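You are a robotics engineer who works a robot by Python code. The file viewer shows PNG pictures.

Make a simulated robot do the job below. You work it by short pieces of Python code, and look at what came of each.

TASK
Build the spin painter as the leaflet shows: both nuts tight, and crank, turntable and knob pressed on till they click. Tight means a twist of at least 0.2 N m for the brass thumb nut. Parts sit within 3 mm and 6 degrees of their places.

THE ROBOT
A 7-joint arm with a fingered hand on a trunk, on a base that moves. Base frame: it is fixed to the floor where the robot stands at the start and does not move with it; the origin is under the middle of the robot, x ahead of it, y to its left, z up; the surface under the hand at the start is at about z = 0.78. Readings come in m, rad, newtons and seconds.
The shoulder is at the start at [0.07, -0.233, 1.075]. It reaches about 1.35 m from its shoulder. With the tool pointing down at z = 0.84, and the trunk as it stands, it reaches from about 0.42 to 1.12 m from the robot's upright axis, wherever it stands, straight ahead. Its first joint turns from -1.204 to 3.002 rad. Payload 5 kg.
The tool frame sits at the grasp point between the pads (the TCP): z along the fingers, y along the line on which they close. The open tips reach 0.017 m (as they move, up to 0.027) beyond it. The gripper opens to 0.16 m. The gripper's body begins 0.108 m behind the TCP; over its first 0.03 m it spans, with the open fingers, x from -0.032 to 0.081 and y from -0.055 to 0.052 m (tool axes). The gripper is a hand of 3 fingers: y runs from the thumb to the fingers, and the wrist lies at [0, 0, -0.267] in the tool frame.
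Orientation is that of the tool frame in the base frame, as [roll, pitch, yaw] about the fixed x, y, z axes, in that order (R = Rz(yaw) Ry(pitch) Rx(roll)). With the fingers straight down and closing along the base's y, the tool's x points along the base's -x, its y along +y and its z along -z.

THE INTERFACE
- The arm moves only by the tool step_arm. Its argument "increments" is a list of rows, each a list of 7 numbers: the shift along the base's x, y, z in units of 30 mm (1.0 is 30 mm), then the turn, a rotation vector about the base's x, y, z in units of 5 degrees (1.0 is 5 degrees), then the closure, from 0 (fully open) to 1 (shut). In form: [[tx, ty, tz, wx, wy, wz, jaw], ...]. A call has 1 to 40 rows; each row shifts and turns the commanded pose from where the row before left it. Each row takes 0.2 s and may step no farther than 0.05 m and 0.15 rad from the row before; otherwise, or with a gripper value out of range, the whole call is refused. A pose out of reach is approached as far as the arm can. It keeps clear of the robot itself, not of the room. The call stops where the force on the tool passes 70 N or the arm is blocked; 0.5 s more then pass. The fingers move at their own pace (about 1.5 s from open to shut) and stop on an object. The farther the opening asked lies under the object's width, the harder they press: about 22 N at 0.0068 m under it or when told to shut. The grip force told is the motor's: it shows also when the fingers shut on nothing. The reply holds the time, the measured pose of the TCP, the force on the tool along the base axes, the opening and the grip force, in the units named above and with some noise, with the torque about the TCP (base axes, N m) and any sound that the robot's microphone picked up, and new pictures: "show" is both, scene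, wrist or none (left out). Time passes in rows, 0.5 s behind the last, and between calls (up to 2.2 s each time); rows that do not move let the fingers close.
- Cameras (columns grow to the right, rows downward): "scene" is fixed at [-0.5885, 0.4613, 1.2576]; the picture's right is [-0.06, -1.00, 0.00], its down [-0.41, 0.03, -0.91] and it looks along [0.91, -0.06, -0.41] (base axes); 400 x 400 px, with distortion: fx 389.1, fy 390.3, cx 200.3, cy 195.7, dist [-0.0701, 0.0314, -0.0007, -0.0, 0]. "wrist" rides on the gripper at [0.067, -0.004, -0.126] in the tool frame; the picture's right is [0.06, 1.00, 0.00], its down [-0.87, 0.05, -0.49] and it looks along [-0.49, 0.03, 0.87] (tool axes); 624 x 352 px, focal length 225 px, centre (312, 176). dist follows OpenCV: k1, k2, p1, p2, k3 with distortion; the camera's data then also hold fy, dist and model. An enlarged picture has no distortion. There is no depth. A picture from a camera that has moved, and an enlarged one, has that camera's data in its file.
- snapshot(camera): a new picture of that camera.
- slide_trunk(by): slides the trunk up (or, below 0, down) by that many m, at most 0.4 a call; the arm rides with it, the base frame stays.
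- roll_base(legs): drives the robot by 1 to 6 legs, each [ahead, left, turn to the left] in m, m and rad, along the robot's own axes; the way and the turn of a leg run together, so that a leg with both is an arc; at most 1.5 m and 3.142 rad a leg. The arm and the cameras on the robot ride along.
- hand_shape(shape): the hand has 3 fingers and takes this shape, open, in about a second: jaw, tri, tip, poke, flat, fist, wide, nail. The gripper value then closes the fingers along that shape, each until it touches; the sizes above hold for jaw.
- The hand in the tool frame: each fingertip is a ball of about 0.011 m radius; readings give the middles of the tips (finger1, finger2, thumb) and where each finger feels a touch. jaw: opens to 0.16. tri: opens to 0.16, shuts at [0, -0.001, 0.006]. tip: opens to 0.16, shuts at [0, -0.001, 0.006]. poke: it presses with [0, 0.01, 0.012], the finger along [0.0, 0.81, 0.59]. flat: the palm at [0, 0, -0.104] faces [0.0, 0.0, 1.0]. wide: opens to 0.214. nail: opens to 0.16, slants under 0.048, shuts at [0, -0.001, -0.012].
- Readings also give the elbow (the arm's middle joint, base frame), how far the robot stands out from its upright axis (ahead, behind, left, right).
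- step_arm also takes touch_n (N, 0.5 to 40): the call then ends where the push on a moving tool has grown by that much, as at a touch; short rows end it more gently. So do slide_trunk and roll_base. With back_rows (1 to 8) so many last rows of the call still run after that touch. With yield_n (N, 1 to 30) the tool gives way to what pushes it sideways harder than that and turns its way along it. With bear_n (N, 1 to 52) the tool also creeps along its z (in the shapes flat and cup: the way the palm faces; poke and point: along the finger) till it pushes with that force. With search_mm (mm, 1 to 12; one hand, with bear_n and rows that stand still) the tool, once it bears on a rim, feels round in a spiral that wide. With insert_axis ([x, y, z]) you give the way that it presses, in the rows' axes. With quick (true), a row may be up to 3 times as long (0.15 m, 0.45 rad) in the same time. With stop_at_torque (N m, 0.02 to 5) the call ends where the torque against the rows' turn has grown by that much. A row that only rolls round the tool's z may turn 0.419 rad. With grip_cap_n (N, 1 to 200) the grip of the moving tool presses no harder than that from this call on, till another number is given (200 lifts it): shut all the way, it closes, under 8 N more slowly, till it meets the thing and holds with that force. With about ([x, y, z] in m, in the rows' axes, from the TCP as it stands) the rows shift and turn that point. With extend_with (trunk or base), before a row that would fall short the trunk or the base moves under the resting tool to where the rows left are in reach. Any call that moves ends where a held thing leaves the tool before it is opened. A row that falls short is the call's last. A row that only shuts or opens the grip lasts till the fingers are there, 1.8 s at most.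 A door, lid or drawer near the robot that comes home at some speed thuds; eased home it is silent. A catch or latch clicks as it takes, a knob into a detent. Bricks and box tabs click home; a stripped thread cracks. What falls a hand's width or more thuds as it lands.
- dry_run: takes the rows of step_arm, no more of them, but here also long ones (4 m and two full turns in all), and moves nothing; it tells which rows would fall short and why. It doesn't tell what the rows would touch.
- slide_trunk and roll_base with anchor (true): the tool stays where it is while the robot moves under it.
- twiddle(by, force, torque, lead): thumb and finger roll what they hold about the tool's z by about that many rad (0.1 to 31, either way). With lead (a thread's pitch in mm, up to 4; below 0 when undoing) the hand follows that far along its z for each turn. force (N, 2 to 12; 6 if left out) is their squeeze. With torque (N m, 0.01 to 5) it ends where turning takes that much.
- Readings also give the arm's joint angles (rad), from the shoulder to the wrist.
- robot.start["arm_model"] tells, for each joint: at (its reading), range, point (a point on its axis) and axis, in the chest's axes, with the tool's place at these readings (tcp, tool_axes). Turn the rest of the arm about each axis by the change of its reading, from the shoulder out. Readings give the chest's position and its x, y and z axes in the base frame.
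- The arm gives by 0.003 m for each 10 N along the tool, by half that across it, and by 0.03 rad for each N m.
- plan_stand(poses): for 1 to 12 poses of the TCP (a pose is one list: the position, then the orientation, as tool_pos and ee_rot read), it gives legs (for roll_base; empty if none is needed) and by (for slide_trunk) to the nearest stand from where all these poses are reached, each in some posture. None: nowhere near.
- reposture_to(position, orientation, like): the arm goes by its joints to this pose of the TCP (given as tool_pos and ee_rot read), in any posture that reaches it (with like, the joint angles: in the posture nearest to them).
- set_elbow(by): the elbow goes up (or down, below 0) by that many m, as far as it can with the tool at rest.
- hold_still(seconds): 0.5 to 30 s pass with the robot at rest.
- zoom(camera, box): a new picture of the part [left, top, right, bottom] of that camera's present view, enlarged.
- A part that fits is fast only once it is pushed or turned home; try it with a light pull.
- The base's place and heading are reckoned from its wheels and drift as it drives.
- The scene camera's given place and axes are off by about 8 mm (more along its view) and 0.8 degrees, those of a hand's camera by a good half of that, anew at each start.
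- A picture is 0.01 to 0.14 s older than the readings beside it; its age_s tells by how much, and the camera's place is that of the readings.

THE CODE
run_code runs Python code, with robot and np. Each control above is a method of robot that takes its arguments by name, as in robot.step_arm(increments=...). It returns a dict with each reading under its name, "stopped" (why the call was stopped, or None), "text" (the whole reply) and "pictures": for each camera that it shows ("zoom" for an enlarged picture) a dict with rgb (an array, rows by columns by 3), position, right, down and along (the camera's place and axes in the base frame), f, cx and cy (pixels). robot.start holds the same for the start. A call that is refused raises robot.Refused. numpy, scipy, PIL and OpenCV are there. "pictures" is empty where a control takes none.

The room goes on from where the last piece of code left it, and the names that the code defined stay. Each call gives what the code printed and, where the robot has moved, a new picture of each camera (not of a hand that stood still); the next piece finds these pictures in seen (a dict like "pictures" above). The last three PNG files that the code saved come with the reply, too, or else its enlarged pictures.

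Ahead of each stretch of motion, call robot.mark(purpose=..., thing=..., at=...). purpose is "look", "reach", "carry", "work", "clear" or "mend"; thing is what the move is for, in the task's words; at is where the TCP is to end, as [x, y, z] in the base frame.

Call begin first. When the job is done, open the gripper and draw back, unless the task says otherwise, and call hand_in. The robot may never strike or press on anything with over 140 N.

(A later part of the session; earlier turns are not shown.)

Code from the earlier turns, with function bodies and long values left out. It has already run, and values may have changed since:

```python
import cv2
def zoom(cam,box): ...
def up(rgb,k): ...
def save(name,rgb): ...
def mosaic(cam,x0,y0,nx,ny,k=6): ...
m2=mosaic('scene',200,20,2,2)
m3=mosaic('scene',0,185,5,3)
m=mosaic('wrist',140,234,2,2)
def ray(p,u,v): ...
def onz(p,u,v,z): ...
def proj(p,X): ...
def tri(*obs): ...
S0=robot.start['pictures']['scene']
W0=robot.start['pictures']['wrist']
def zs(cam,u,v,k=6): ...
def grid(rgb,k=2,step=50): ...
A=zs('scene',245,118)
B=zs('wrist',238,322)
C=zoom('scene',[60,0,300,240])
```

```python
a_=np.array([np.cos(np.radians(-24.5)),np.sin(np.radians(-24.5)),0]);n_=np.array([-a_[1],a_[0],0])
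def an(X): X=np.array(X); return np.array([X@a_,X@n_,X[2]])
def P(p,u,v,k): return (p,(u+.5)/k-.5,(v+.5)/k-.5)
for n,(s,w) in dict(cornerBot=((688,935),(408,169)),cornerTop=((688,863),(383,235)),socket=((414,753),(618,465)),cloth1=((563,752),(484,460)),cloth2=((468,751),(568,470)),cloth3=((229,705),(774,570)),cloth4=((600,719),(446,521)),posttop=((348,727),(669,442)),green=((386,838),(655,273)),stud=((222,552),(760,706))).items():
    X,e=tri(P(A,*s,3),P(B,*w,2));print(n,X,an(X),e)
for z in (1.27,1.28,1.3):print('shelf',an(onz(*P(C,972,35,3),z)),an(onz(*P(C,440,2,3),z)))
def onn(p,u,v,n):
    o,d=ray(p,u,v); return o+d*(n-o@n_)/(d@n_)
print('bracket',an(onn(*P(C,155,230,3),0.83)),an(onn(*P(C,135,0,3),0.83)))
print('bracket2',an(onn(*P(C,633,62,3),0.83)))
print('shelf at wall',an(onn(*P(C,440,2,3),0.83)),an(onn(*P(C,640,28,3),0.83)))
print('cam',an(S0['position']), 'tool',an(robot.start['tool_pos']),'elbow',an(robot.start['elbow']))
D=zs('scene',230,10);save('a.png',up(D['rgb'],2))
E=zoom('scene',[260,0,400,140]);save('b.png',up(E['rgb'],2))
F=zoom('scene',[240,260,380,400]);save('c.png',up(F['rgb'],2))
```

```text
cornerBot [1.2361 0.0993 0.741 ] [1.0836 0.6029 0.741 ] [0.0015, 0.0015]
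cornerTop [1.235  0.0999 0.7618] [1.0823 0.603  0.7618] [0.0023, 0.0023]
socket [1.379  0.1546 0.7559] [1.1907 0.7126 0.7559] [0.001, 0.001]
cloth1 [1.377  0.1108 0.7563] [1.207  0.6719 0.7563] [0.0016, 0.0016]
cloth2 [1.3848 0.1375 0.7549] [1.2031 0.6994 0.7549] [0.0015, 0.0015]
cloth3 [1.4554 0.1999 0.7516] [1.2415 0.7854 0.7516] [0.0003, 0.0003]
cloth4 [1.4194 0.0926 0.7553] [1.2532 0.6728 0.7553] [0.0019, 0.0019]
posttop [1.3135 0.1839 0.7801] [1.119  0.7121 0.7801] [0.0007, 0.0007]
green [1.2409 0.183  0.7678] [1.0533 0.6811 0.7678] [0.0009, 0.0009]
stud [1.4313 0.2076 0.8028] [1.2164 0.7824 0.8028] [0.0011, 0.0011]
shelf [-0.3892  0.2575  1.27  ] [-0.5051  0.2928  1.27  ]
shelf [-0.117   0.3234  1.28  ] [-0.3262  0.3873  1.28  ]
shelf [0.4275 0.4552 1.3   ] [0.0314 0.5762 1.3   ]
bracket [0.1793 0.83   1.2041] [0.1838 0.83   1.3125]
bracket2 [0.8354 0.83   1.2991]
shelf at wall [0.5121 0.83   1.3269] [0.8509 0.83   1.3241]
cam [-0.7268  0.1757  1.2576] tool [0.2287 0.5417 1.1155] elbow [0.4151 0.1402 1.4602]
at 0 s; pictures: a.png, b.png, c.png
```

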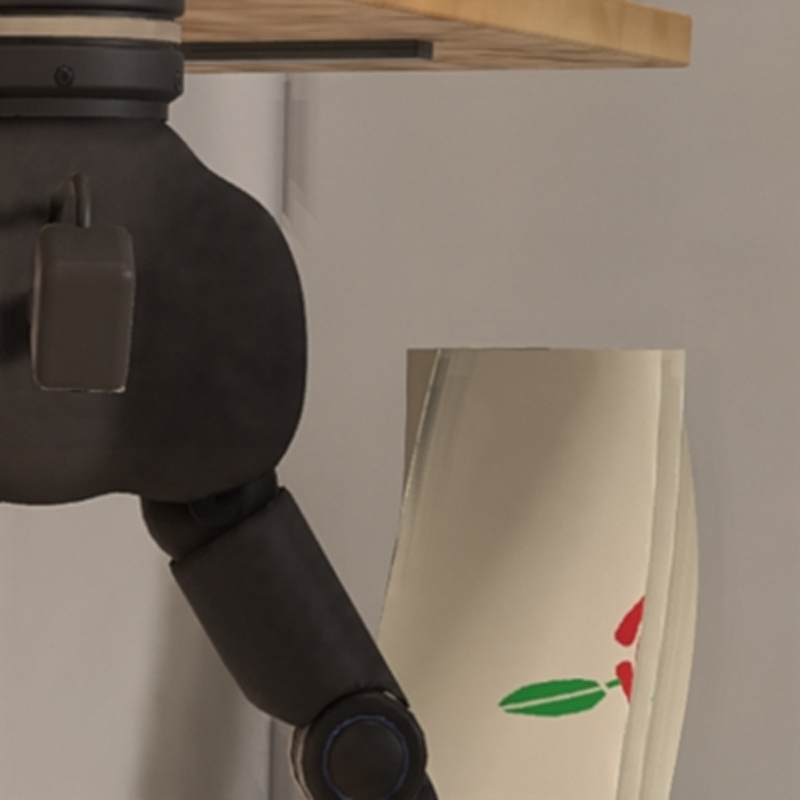

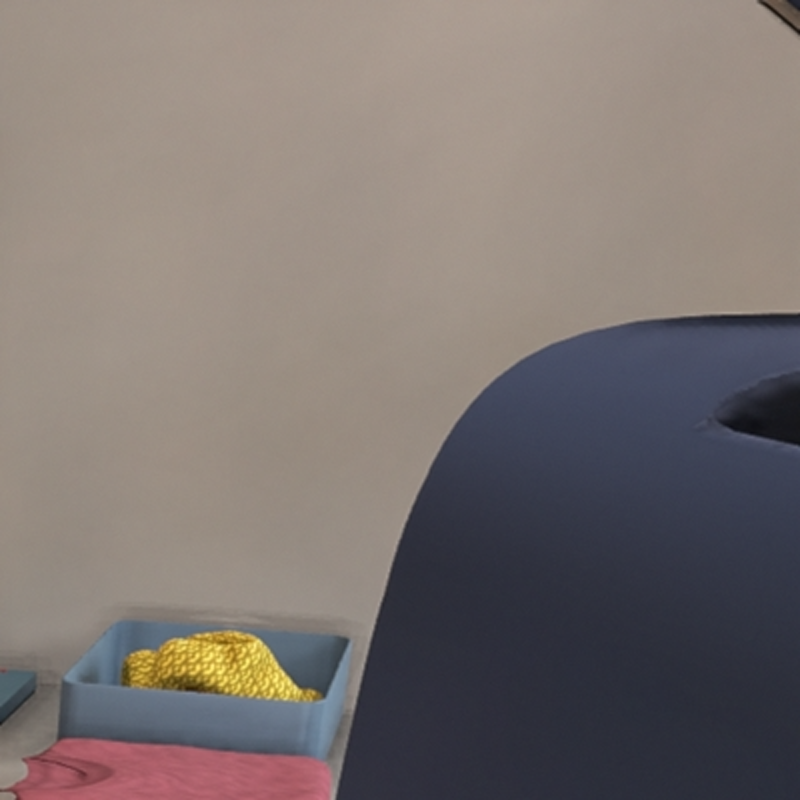

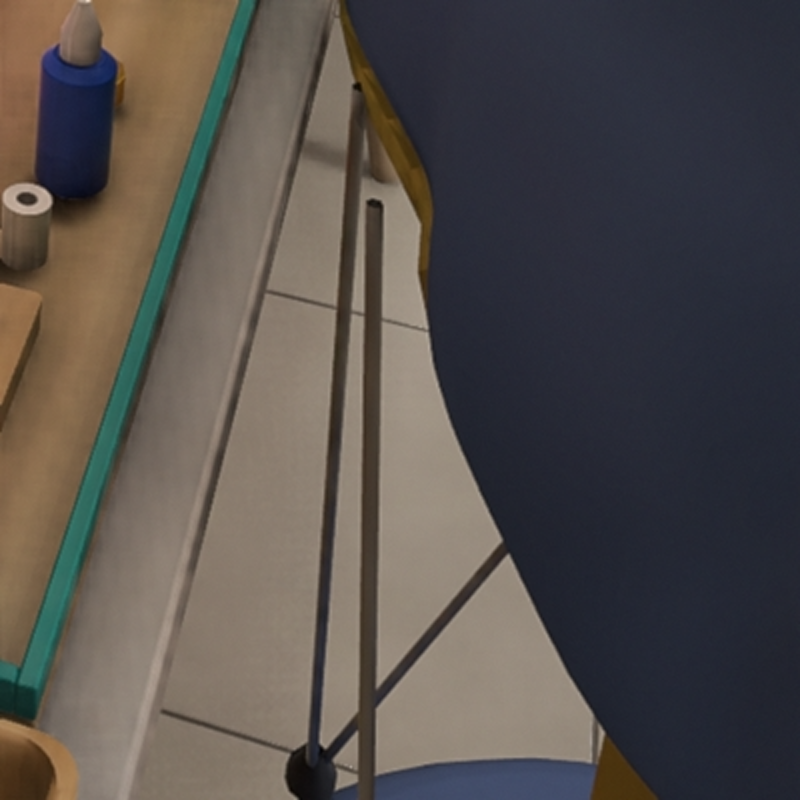

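```python
import time
from scipy.spatial.transform import Rotation as Rot, Slerp
def W(a,n,z): return a*a_+n*n_+np.array([0,0,z])
def Rdown(deg):
    # fingers down; deg = direction (from the counter's a axis) in which the hand camera looks (= tool -x)
    return Rot.from_euler('z',np.radians(deg-24.5))*Rot.from_euler('xyz',[np.pi,0,np.pi])
def pose(a,n,z,deg): return list(map(float,W(a,n,z)))+list(map(float,Rdown(deg).as_euler('xyz')))
r=robot.plan_stand(poses=[pose(1.18,0.69,0.80,0),pose(1.18,0.69,0.9,0),pose(0.9,0.5,1.0,0)])
print(r['text'])
r=robot.plan_stand(poses=[pose(1.18,0.69,0.80,0),pose(0.45,0.38,0.8,0),pose(-0.25,0.3,0.82,0),pose(-0.17,0.6,0.8,0),pose(0.15,0.3,0.8,0)])
print(r['text'])
r=robot.snapshot(camera='wrist');print(r.keys(),r['text'])
for (u,v) in [(0,0),(0,145),(118,188),(140,0),(60,80)]:
    print(an(onz(W0,u,v,0.0)))
print('edge',an(onz(W0,145,0,0.78)),an(onz(W0,121,190,0.78)))
print('wall',an(onz(W0,582,0,0.78)),an(onz(W0,412,190,0.78)))
print('tray corner',an(onz(W0,396,115,0.795)),an(onz(W0,200,0,0.795)),an(onz(W0,480,0,0.795)))
print('leaflet',an(onz(W0,355,140,0.78)),an(onz(W0,244,244,0.78)))
```

```text
legs: [[0.45, -0.15, 0.0], [0.0, 0.0, 0.524]]
by: 0.1
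legs: None
by: None
dict_keys(['stopped', 'text', 'taken', 'pictures']) taken
[ 0.6486 -0.7891  0.    ]
[ 1.4653 -0.8778  0.    ]
[ 1.4626 -0.237   0.    ]
[ 0.359  -0.2463  0.    ]
[ 0.8958 -0.5614  0.    ]
edge [0.236  0.2357 0.78  ] [0.6526 0.239  0.78  ]
wall [-0.1     0.8653  0.78  ] [0.3185 0.8653 0.78  ]
tray corner [0.1911 0.7089 0.795 ] [0.1929 0.3212 0.795 ] [-0.0153  0.7115  0.795 ]
leaflet [0.2763 0.6715 0.78  ] [0.685  0.5656 0.78  ]
at 0 s; pictures: scene, wrist
```

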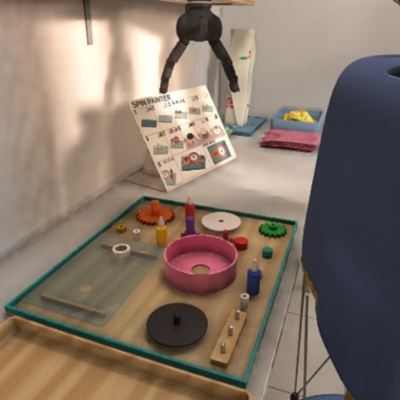

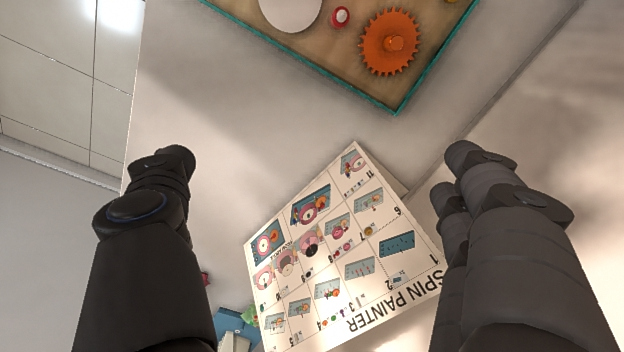

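```python
def hires(cam,box=None,k=6):
    Wd,Ht=(624,352) if cam=='wrist' else (400,400)
    if box is None: box=[0,0,Wd,Ht]
    w,h=Wd/k,Ht/k
    ov=0.0 if cam=='wrist' else 0.12
    nx=int(np.ceil((box[2]-box[0]-w)/(w*(1-ov))-1e-6))+1; ny=int(np.ceil((box[3]-box[1]-h)/(h*(1-ov))-1e-6))+1
    xs=np.linspace(box[0],max(box[0],box[2]-w),max(nx,1)); ys=np.linspace(box[1],max(box[1],box[3]-h),max(ny,1))
    f0,cx0,cy0=(224.8,312.,176.) if cam=='wrist' else (389.1,200.3,195.7)
    F=f0*k; OW=int(round((box[2]-box[0])*k)); OH=int(round((box[3]-box[1])*k))
    CX=(cx0-box[0])*k; CY=(cy0-box[1])*k
    acc=np.zeros((OH,OW,3),np.float32); wt=np.zeros((OH,OW),np.float32)
    for y in ys:
        for x in xs:
            x=min(x,Wd-w); y=min(y,Ht-h)
            z=zoom(cam,[x,y,min(x+w,Wd),min(y+h,Ht)])
            s=F/z['f']; M=np.array([[s,0,CX-s*z['cx']],[0,s,CY-s*z['cy']]])
            hh,ww=z['rgb'].shape[:2]
            m=np.minimum.outer(np.minimum(np.arange(hh)+1,hh-np.arange(hh)),np.minimum(np.arange(ww)+1,ww-np.arange(ww))).astype(np.float32)
            m=np.minimum(m,40)
            mw=cv2.warpAffine(m,M,(OW,OH),flags=cv2.INTER_LINEAR)
            iw=cv2.warpAffine(z['rgb'].astype(np.float32),M,(OW,OH),flags=cv2.INTER_LINEAR,borderMode=cv2.BORDER_REPLICATE)
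            acc+=iw*mw[...,None]; wt+=mw
    out=dict(rgb=np.clip(acc/np.maximum(wt,1e-6)[...,None],0,255).astype(np.uint8),f=F,cx=CX,cy=CY)
    for a in ('position','right','down','along'): out[a]=np.array(z[a])
    return out
t0=time.time()
HS0=hires('scene',[0,0,330,400]);HW0=hires('wrist',[100,0,520,352])
print(time.time()-t0)
last=robot.start
def show(r):
    global last
    last=r
    R=Rot.from_euler('xyz',r['ee_rot']); M=R.as_matrix()
    print('t',r['t'],'stop:',r['stopped'],'| tcp(a,n,z)',an(r['tool_pos']),'z-axis',an(M[:,2]).round(3),'look',round(float(np.degrees(np.arctan2(-M[:,0]@n_,-M[:,0]@a_))),1),
          '| F',an(r['ft_force']).round(1),'T',an(r['ft_torque']).round(2),'w',r['gripper_width'],'g',r['grasp_force'])
    print('   q',r['joint angles'],'elbow',an(r['elbow']).round(2))
    std=('t:','tool_pos','ee_rot','ft_force:','ft_torque','gripper_width','grasp_force','shape','fingertips','joint angles','elbow','trunk travel','robot x','stands out','chest ')
    ex=[l for l in r['text'].split('\n') if not l.startswith(std)]
    if ex: print('   >>',' | '.join(ex))
    return r
def leg_to(a,n,head_deg):
    x,y,th=last['robot x, y, heading']
    d=W(a,n,0)[:2]-np.array([x,y]); c,s=np.cos(th),np.sin(th)
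    d=np.array([c*d[0]+s*d[1],-s*d[0]+c*d[1]]); T=np.radians(head_deg-24.5)-th
    if abs(T)>1e-3:
        M=np.array([[np.sin(T),-(1-np.cos(T))],[1-np.cos(T),np.sin(T)]])/T; d=np.linalg.solve(M,d)
    return [float(d[0]),float(d[1]),float(T)]
L=leg_to(0.6,-0.10,75);print(L)
robot.mark(purpose='reach',thing='base plate',at=list(map(float,W(0.33,0.42,1.115))))
r=show(robot.roll_base(legs=[L]));print(r['text'])
```

```text
40.59949779510498
[0.3176480061370256, -0.540134509938838, 0.8813912722571364]
t 3.8 stop: None | tcp(a,n,z) [0.3243 0.4131 1.1148] z-axis [-0.001 -0.002 -1.   ] look 74.8 | F [-0.1 -0.  -0.5] T [-0.04  0.02 -0.01] w 0.1597 g 0.1
   q [2.374, -0.281, -1.464, 1.506, -1.461, 0.771, 1.874] elbow [0.75 0.3  1.46]
t: 3.8
tool_pos: [0.4664, 0.2414, 1.1148]
ee_rot: [3.141, -0.002, -2.263]
ft_force: [-0.1, 0.0, -0.5]
ft_torque: [-0.03, 0.04, -0.01]
gripper_width: 0.1597
grasp_force: 0.1
shape: jaw
fingertips: [[0.0146, 0.0907, 0.0073], [-0.0158, 0.0897, 0.0065], [0.0001, -0.0919, 0.005]]
joint angles: [2.374, -0.281, -1.464, 1.506, -1.461, 0.771, 1.874]
elbow: [0.8086, -0.0362, 1.4588]
trunk travel left (down, up): [-0.465, 0.475]
robot x, y, heading: [0.4957, -0.3453, 0.876]
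stands out: [0.533, 0.28, 0.501, 0.319]
chest position: [0.4997, -0.3418, 1.0743]
chest axes: [[0.6372, 0.7707, -0.0034], [-0.7707, 0.6372, -0.0002], [0.002, 0.0028, 1.0]]
at 4 s; pictures: scene, wrist, 121_zoom.png, 122_zoom.png, 123_zoom.png
```

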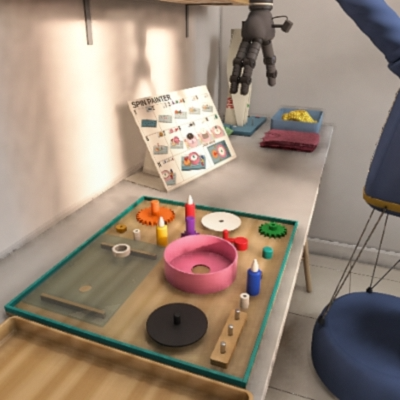

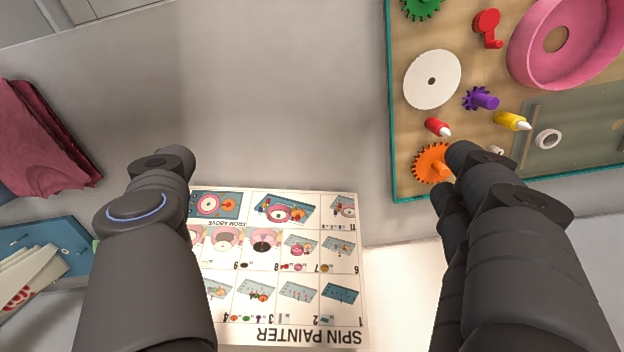

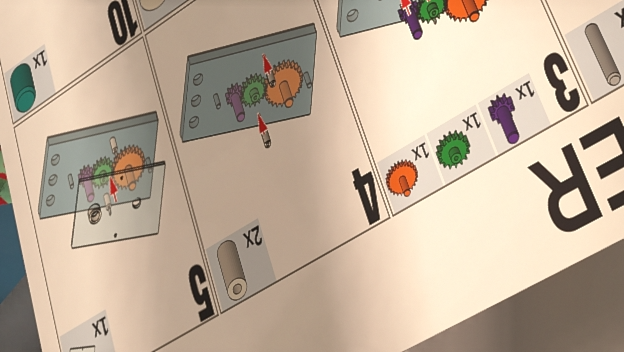

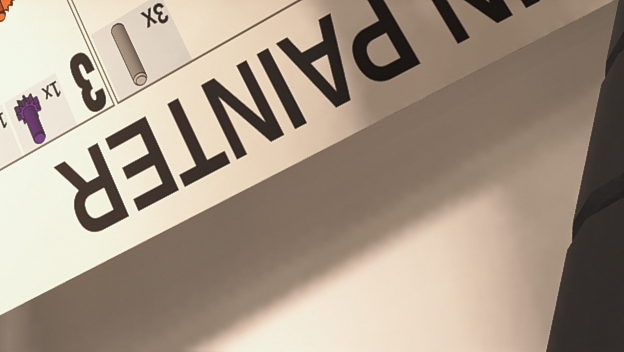

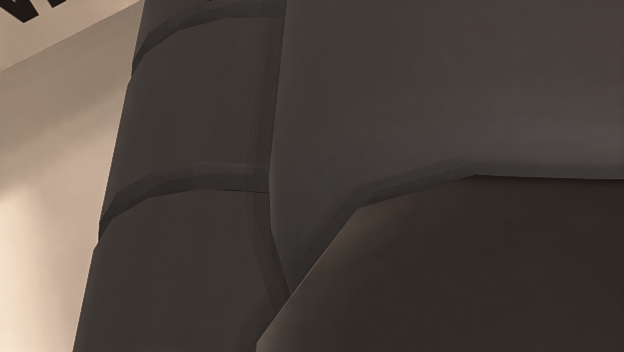

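```python
HW1=hires('wrist')
im=HW1['rgb']
save('a.png',up(im[180*6:352*6,180*6:380*6][::-1,::-1],1.5))
save('b.png',up(im[170*6:340*6,0:120*6][::-1,::-1],1.3))
save('c.png',im[0:220*6,380*6:][::-1,::-1])
```

```text
at 4 s; pictures: a.png, b.png, c.png
```

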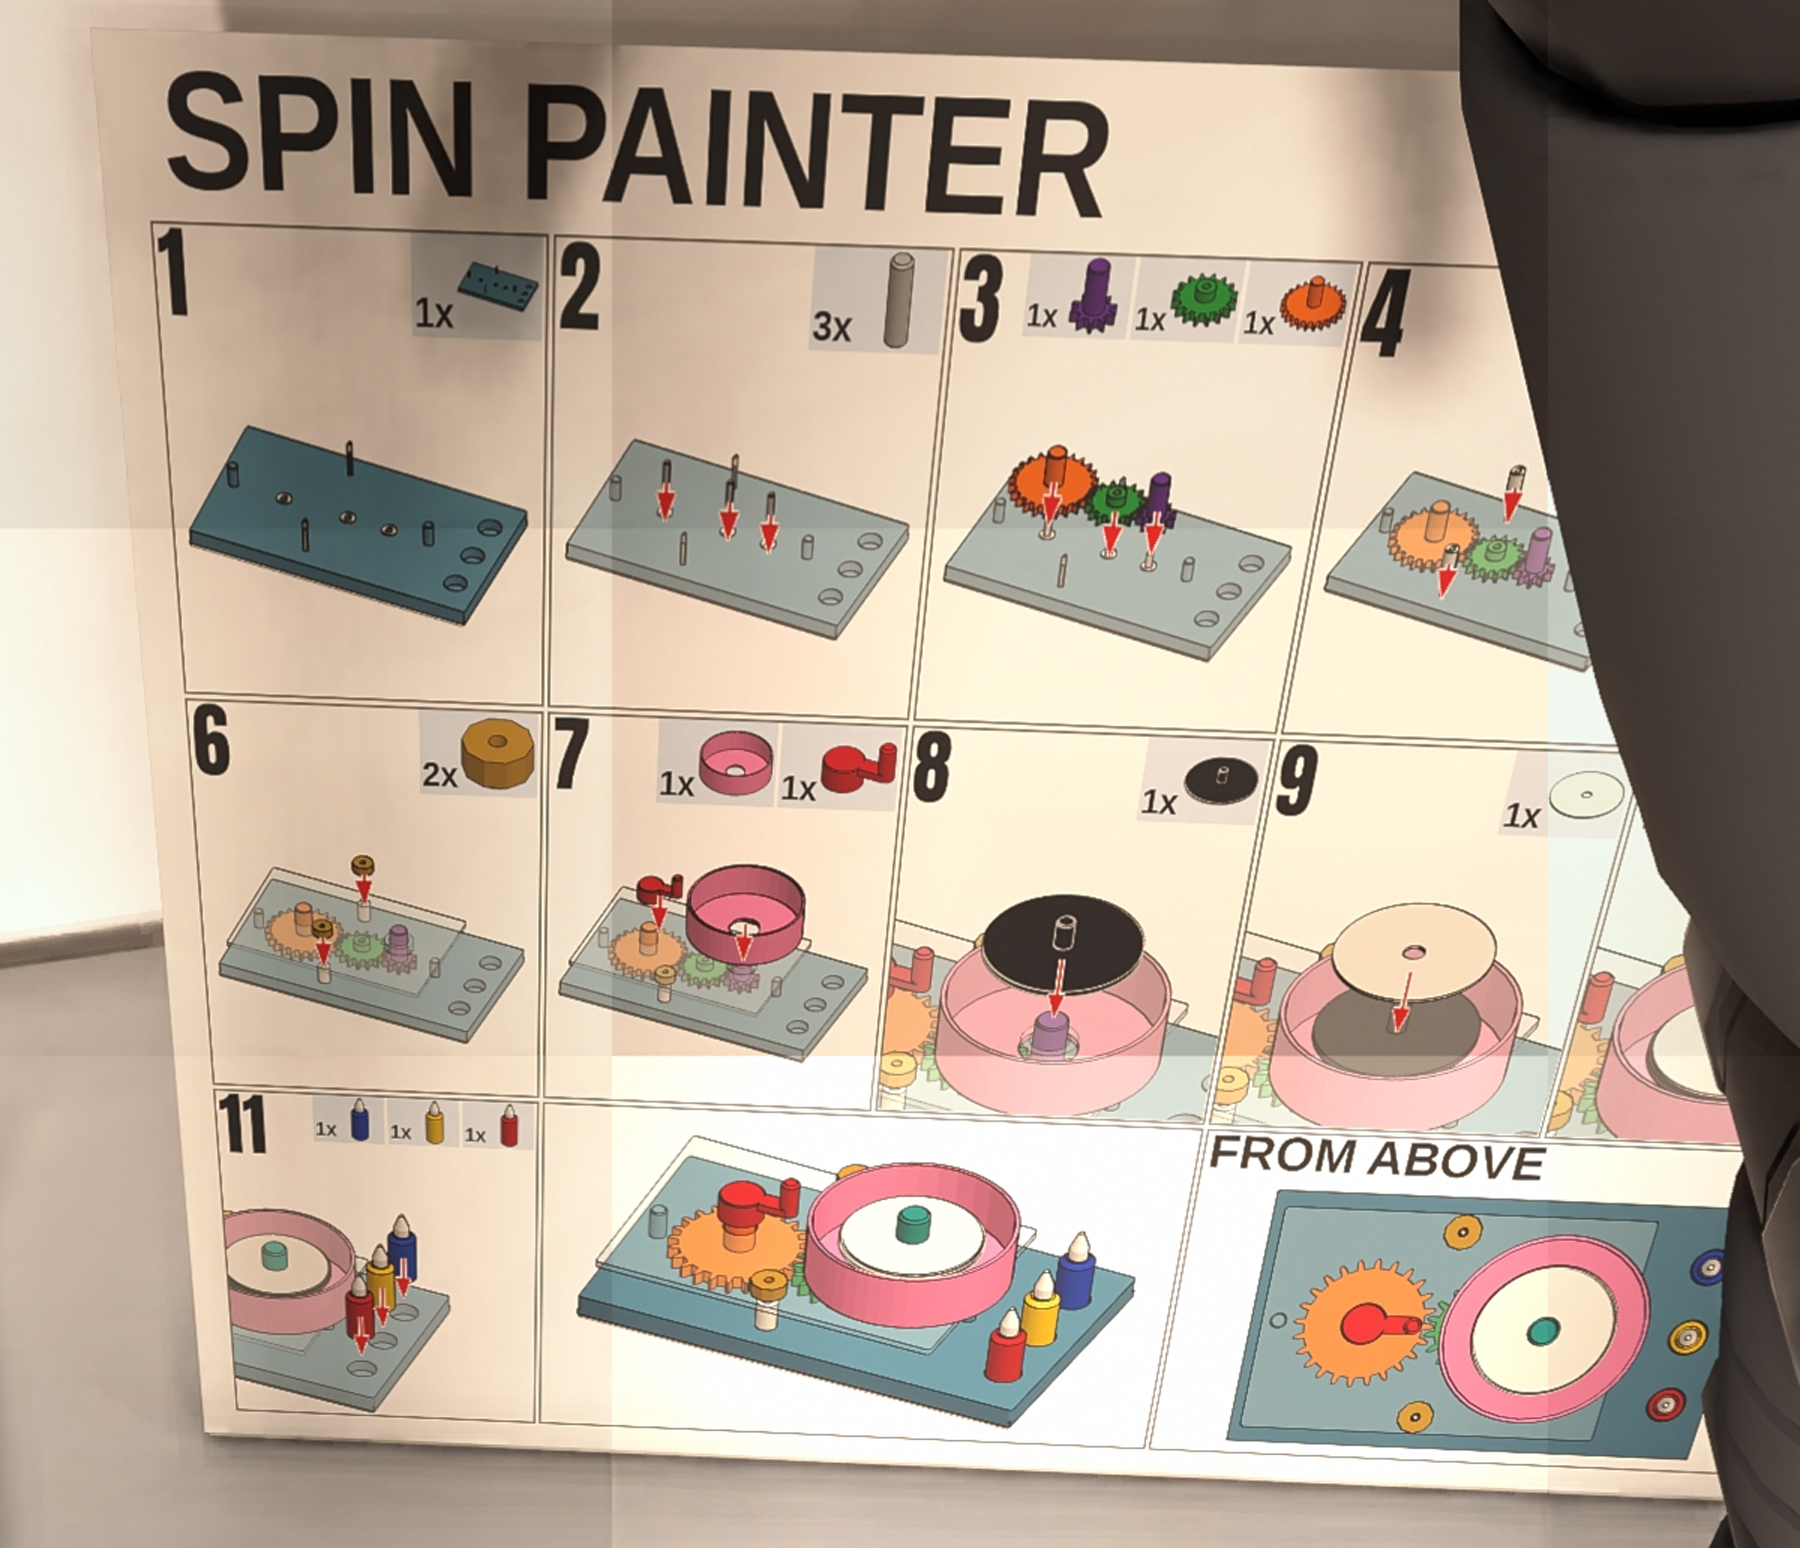

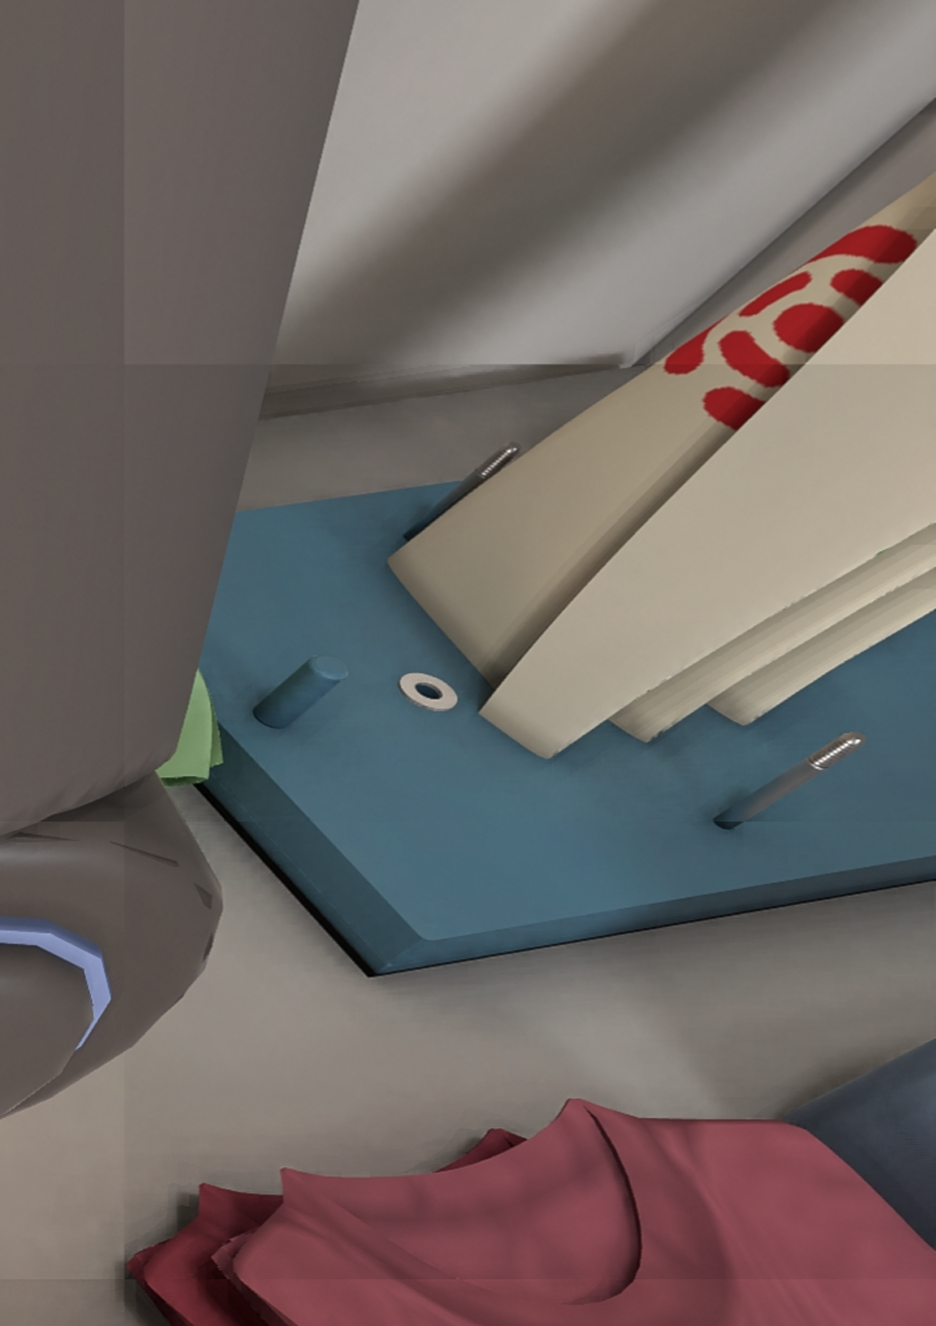

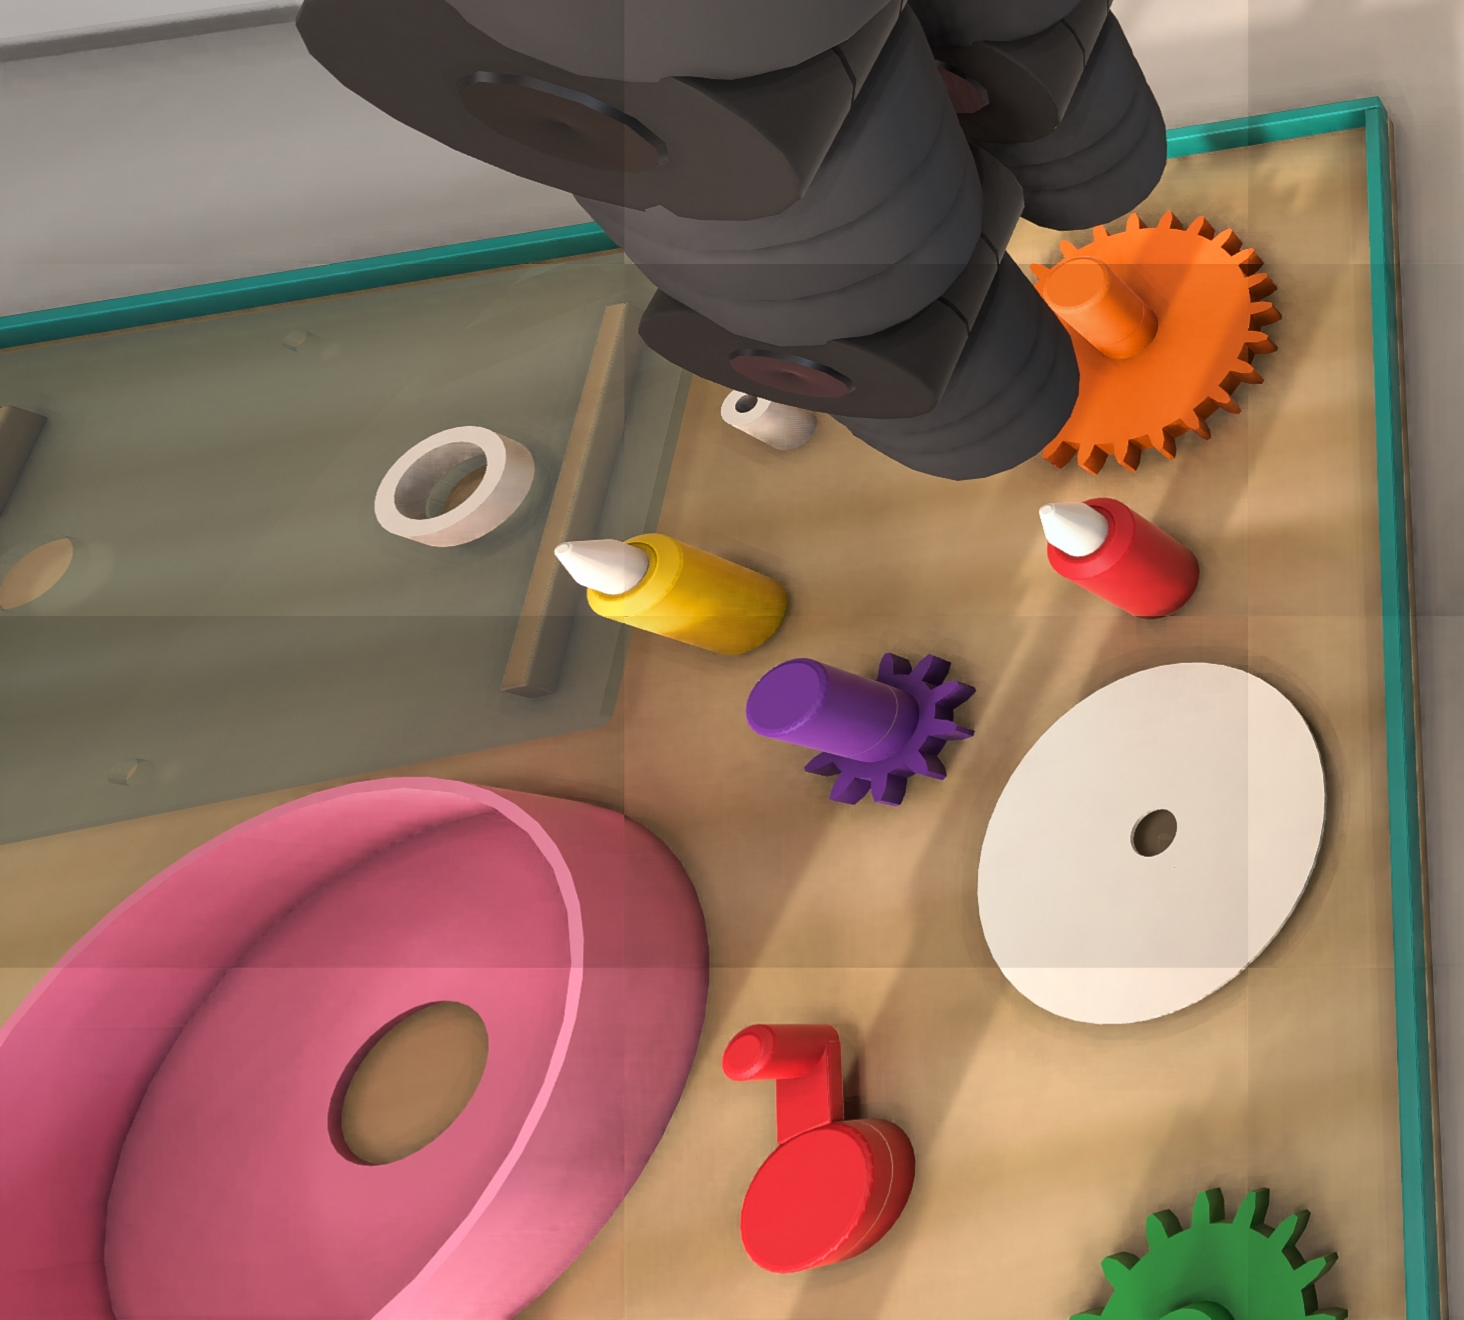

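```python
def cur(): return np.array(last['tool_pos']),Rot.from_euler('xyz',last['ee_rot'])
CMD={'p':cur()[0],'R':cur()[1],'jaw':0.0}
def resync(): CMD['p'],CMD['R']=cur()
def path_rows(wps,v=0.04,w=0.13,jaw=None,blend=0.04,ease=True,jaw_from=0.0):
    # wps: list of (pos,Rot or None); returns rows and final pose. corners are rounded
    ps=[CMD['p']];Rs=[CMD['R']]
    for p,R in wps: ps.append(np.array(p,float)); Rs.append(R if R is not None else Rs[-1])
    dense=[];dR=[]
    for i in range(len(ps)-1):
        rv=(Rs[i+1]*Rs[i].inv()).as_rotvec()
        N=max(2,int(max(np.linalg.norm(ps[i+1]-ps[i])/0.001,np.linalg.norm(rv)/0.005)))
        for t in np.linspace(0,1,N,endpoint=False):
            dense.append(ps[i]+t*(ps[i+1]-ps[i])); dR.append(Rot.from_rotvec(rv*t)*Rs[i])
    dense.append(ps[-1]);dR.append(Rs[-1]);dense=np.array(dense);dR=Rot.concatenate(dR)
    if len(ps)>2 and blend>0:
        h=int(blend/0.001/2); n=len(dense); cs=np.vstack([np.zeros(3),np.cumsum(dense,0)]); sm=dense.copy()
        for i in range(n):
            k=min(h,i,n-1-i); sm[i]=(cs[i+k+1]-cs[i-k])/(2*k+1)
        dense=sm
    ds=np.maximum(np.linalg.norm(np.diff(dense,axis=0),axis=1)/v,(dR[1:]*dR[:-1].inv()).magnitude()/w)+1e-9
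    s=np.r_[0,np.cumsum(ds)];T=s[-1]
    if ease and T>1.5:
        n=int(np.ceil(T+1.4)); wt=np.ones(n); wt[0]=0.45; wt[-1]=0.35
        if n>3: wt[-2]=0.8
    else:
        n=max(1,int(np.ceil(T-1e-6))); wt=np.ones(n)
    ts=np.cumsum(wt)/wt.sum()*T
    sl=Slerp(s,dR); rows=[];p0,R0=CMD['p'],CMD['R']
    j0=CMD['jaw']; j1=j0 if jaw is None else jaw
    for i,t in enumerate(ts):
        t=min(t,T); p=np.array([np.interp(t,s,dense[:,k]) for k in range(3)]);R=sl(t)
        j=j1 if (i+1)/n>jaw_from else j0
        rows.append([float(x) for x in np.r_[(p-p0)/0.03,(R*R0.inv()).as_rotvec()/np.radians(5),j]]);p0,R0=p,R
    return rows,p0,R0,j1
def move(wps,v=0.04,w=0.13,jaw=None,blend=0.04,ease=True,jaw_from=0.0,check=True,extra=0,**kw):
    rows,p,R,j=path_rows(wps,v,w,jaw,blend,ease,jaw_from)
    rows+=[[0,0,0,0,0,0,j]]*extra
    if check and len(rows)<=40:
        d=robot.dry_run(increments=rows)
        if check=='only' or 'short' in d['text'].lower() and 'no row' not in d['text'].lower() and 'none' not in d['text'].lower():
            print('DRY:',len(rows),d['text']); return None
    r=show(robot.step_arm(increments=rows,**kw)); CMD['jaw']=j
    if r['stopped'] or any(k in kw for k in ('bear_n','yield_n')): resync()
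    else: CMD['p'],CMD['R']=p,R
    print('   err mm',(an(cur()[0]-p)*1000).round(1),'deg',np.degrees((cur()[1]*R.inv()).magnitude()).round(2))
    return r
def mark(purpose,thing,at): robot.mark(purpose=purpose,thing=thing,at=[float(x) for x in at])
move([(W(0.8,0.43,1.03),Rdown(62)),(W(1.06,0.5,0.97),Rdown(55))],check='only')
```

```text
DRY: 21 every row is in reach
fingertips at the last pose, as now bent (base frame): [[1.112, 0.084, 0.964], [1.138, 0.1, 0.964], [1.217, -0.065, 0.967]]
at 4 s; pictures: scene, wrist
```

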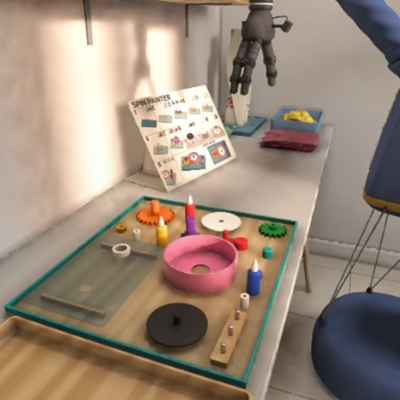

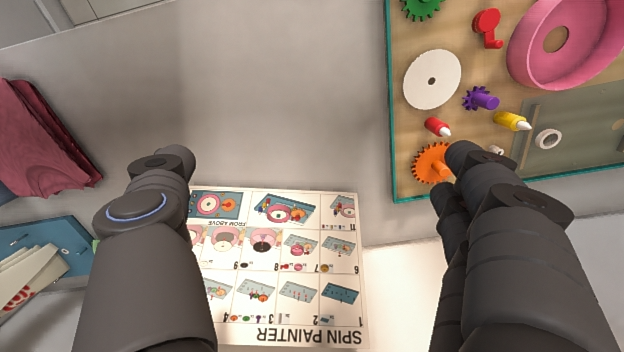

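```python
def move(wps,v=0.04,w=0.13,jaw=None,blend=0.04,ease=True,jaw_from=0.0,check=True,extra=0,**kw):
    rows,p,R,j=path_rows(wps,v,w,jaw,blend,ease,jaw_from)
    rows+=[[0,0,0,0,0,0,j]]*extra
    if check:
        d=robot.dry_run(increments=rows)
        if check=='only' or 'every row is in reach' not in d['text']:
            print('DRY:',len(rows),d['text'])
            if check=='only': return None
            raise RuntimeError('not in reach')
    r=show(robot.step_arm(increments=rows,**kw)); CMD['jaw']=j
    if r['stopped'] or any(k in kw for k in ('bear_n','yield_n')): resync()
    else: CMD['p'],CMD['R']=p,R
    print('   err mm',(an(cur()[0]-p)*1000).round(1),'deg',np.degrees((cur()[1]*R.inv()).magnitude()).round(2))
    return r
mark('reach','base plate',W(1.06,0.5,0.97))
move([(W(0.8,0.43,1.03),Rdown(62)),(W(1.06,0.5,0.97),Rdown(55))],blend=0.15)
HW2=hires('wrist')
save('a.png',cv2.resize(HW2['rgb'],None,fx=0.5,fy=0.5,interpolation=cv2.INTER_AREA)[::-1,::-1])
```

```text
t 9.2 stop: None | tcp(a,n,z) [1.0592 0.5    0.9706] z-axis [ 0.003 -0.003 -1.   ] look 55.1 | F [ 0.6 -0.3  0.4] T [-0.01  0.    0.  ] w 0.1598 g 0.0
   q [2.435, 0.698, -2.262, 1.916, -1.299, 0.56, 1.412] elbow [1.24 0.11 1.4 ]
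   >> joints allow a turn about the tool's z of: [1.571, -4.363]
   err mm [-0.8 -0.   0.6] deg 0.28
at 9 s; pictures: scene, wrist, a.png
```

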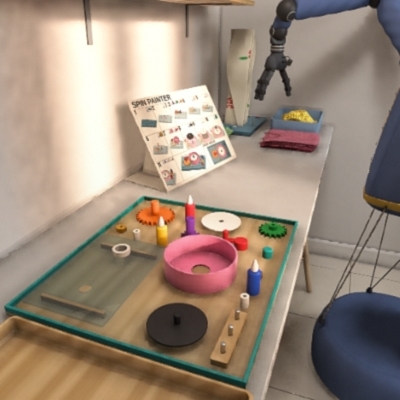

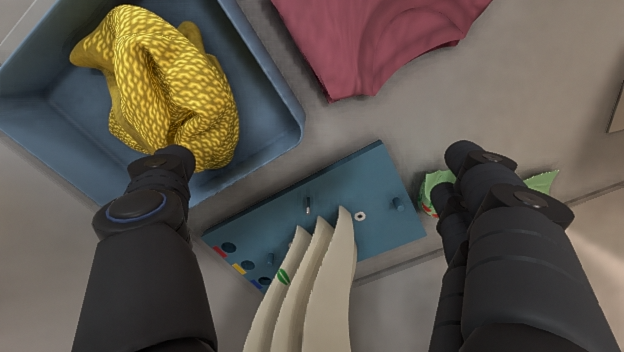

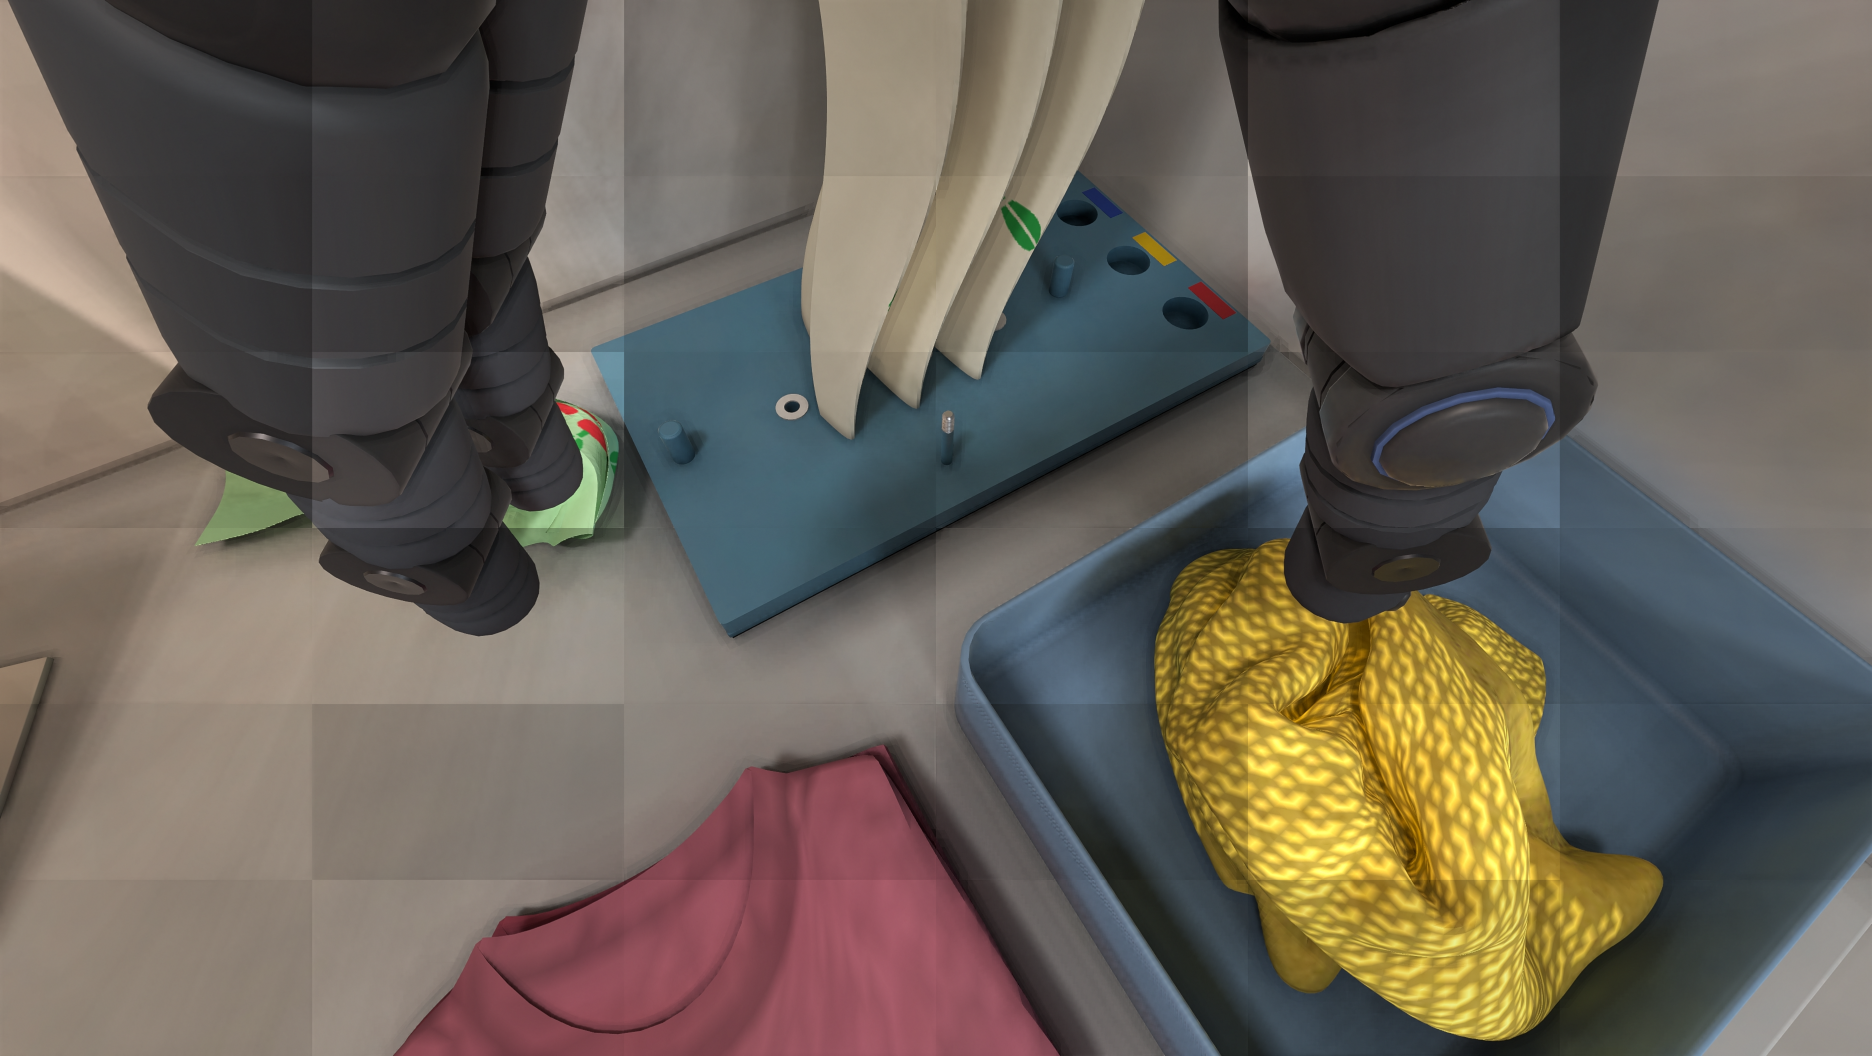

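```python
def V(p,x0,y0,x1,y1,k,rot=True):
    # returns a mapper from displayed crop pixel to (picture,u,v); crop given in picture pixels
    def f(u,v):
        u=(u+.5)/k-.5; v=(v+.5)/k-.5
        return (p,x1-1-u,y1-1-v) if rot else (p,x0+u,y0+v)
    return f
v1=V(HW1,0,170*6,120*6,340*6,1.3); v2=V(HW2,0,0,3744,2112,0.5)
for n,(s,w) in dict(cTop=((424,940),(722,612)),cBot=((372,976),(733,637)),socket=((428,692),(791,406)),studB=((726,822),(946,461)),studT=((855,740),(948,414)),postT=((327,670),(671,431)),cloth1=((549,757),(851,438))).items():
    X,e=tri(v1(*s),v2(*w));print(n,an(X),e)
for zt in (0.80,):
  for n,w in dict(FL=(722,612),BL=(591,350),FR=(1271,344),s1=(791,406),s3=(993,320),post1=(682,453),post2=(1060,290),stud=(946,461),red=(1185,313),yel=(1128,260),blue=(1076,212),c1=(851,438),c2=(917,407),c3=(980,378)).items():
    print(n,an(onz(*v2(*w),zt)))
print('wall',an(onz(*v2(545,312),0.78)),an(onz(*v2(805,215),0.78)),'far',an(onz(*v2(1270,335),0.78)),an(onz(*v2(1300,362),0.78)))
print('shirt',an(onz(*v2(885,745),0.8)),an(onz(*v2(748,768),0.8)),an(onz(*v2(480,940),0.8)),'box',an(onz(*v2(965,635),0.85)),an(onz(*v2(1300,435),0.85)))
print('green',an(onz(*v2(622,450),0.79)),an(onz(*v2(595,535),0.79)),an(onz(*v2(197,543),0.79)))
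save('a.png',HW2['rgb'][::-1,::-1][250:1350,1100:2650])
```

```text
cTop [1.0018 0.5945 0.7966] [0.0038, 0.0038]
cBot [0.9998 0.5916 0.7784] [0.0014, 0.0014]
socket [1.0825 0.6908 0.7986] [0.0025, 0.0025]
studB [1.1386 0.6164 0.7966] [0.0015, 0.0015]
studT [1.1397 0.617  0.8337] [0.0023, 0.0023]
postT [1.0192 0.6902 0.8197] [0.0021, 0.0021]
cloth1 [1.1014 0.6547 0.7978] [0.0022, 0.0022]
FL [1.0018 0.597  0.8   ]
BL [0.9995 0.7924 0.8   ]
FR [1.348 0.588 0.8  ]
s1 [1.0827 0.6929 0.8   ]
s3 [1.2169 0.6902 0.8   ]
post1 [1.0187 0.6938 0.8   ]
post2 [1.2675 0.6903 0.8   ]
stud [1.1375 0.616  0.8   ]
red [1.3214 0.6342 0.8   ]
yel [1.322 0.69  0.8  ]
blue [1.3225 0.7464 0.8   ]
c1 [1.1011 0.6558 0.8   ]
c2 [1.1429 0.6558 0.8   ]
c3 [1.1848 0.6554 0.8   ]
wall [0.9823 0.8646 0.78  ] [1.1713 0.866  0.78  ] far [1.375  0.6039 0.78  ] [1.3743 0.5774 0.78  ]
shirt [1.0379 0.5041 0.8   ] [0.9841 0.5257 0.8   ] [0.8734 0.5206 0.8   ] box [1.0821 0.5136 0.85  ] [1.264  0.5157 0.85  ]
green [0.9907 0.7215 0.79  ] [0.9613 0.6762 0.79  ] [0.785  0.7771 0.79  ]
at 9 s; pictures: a.png
```

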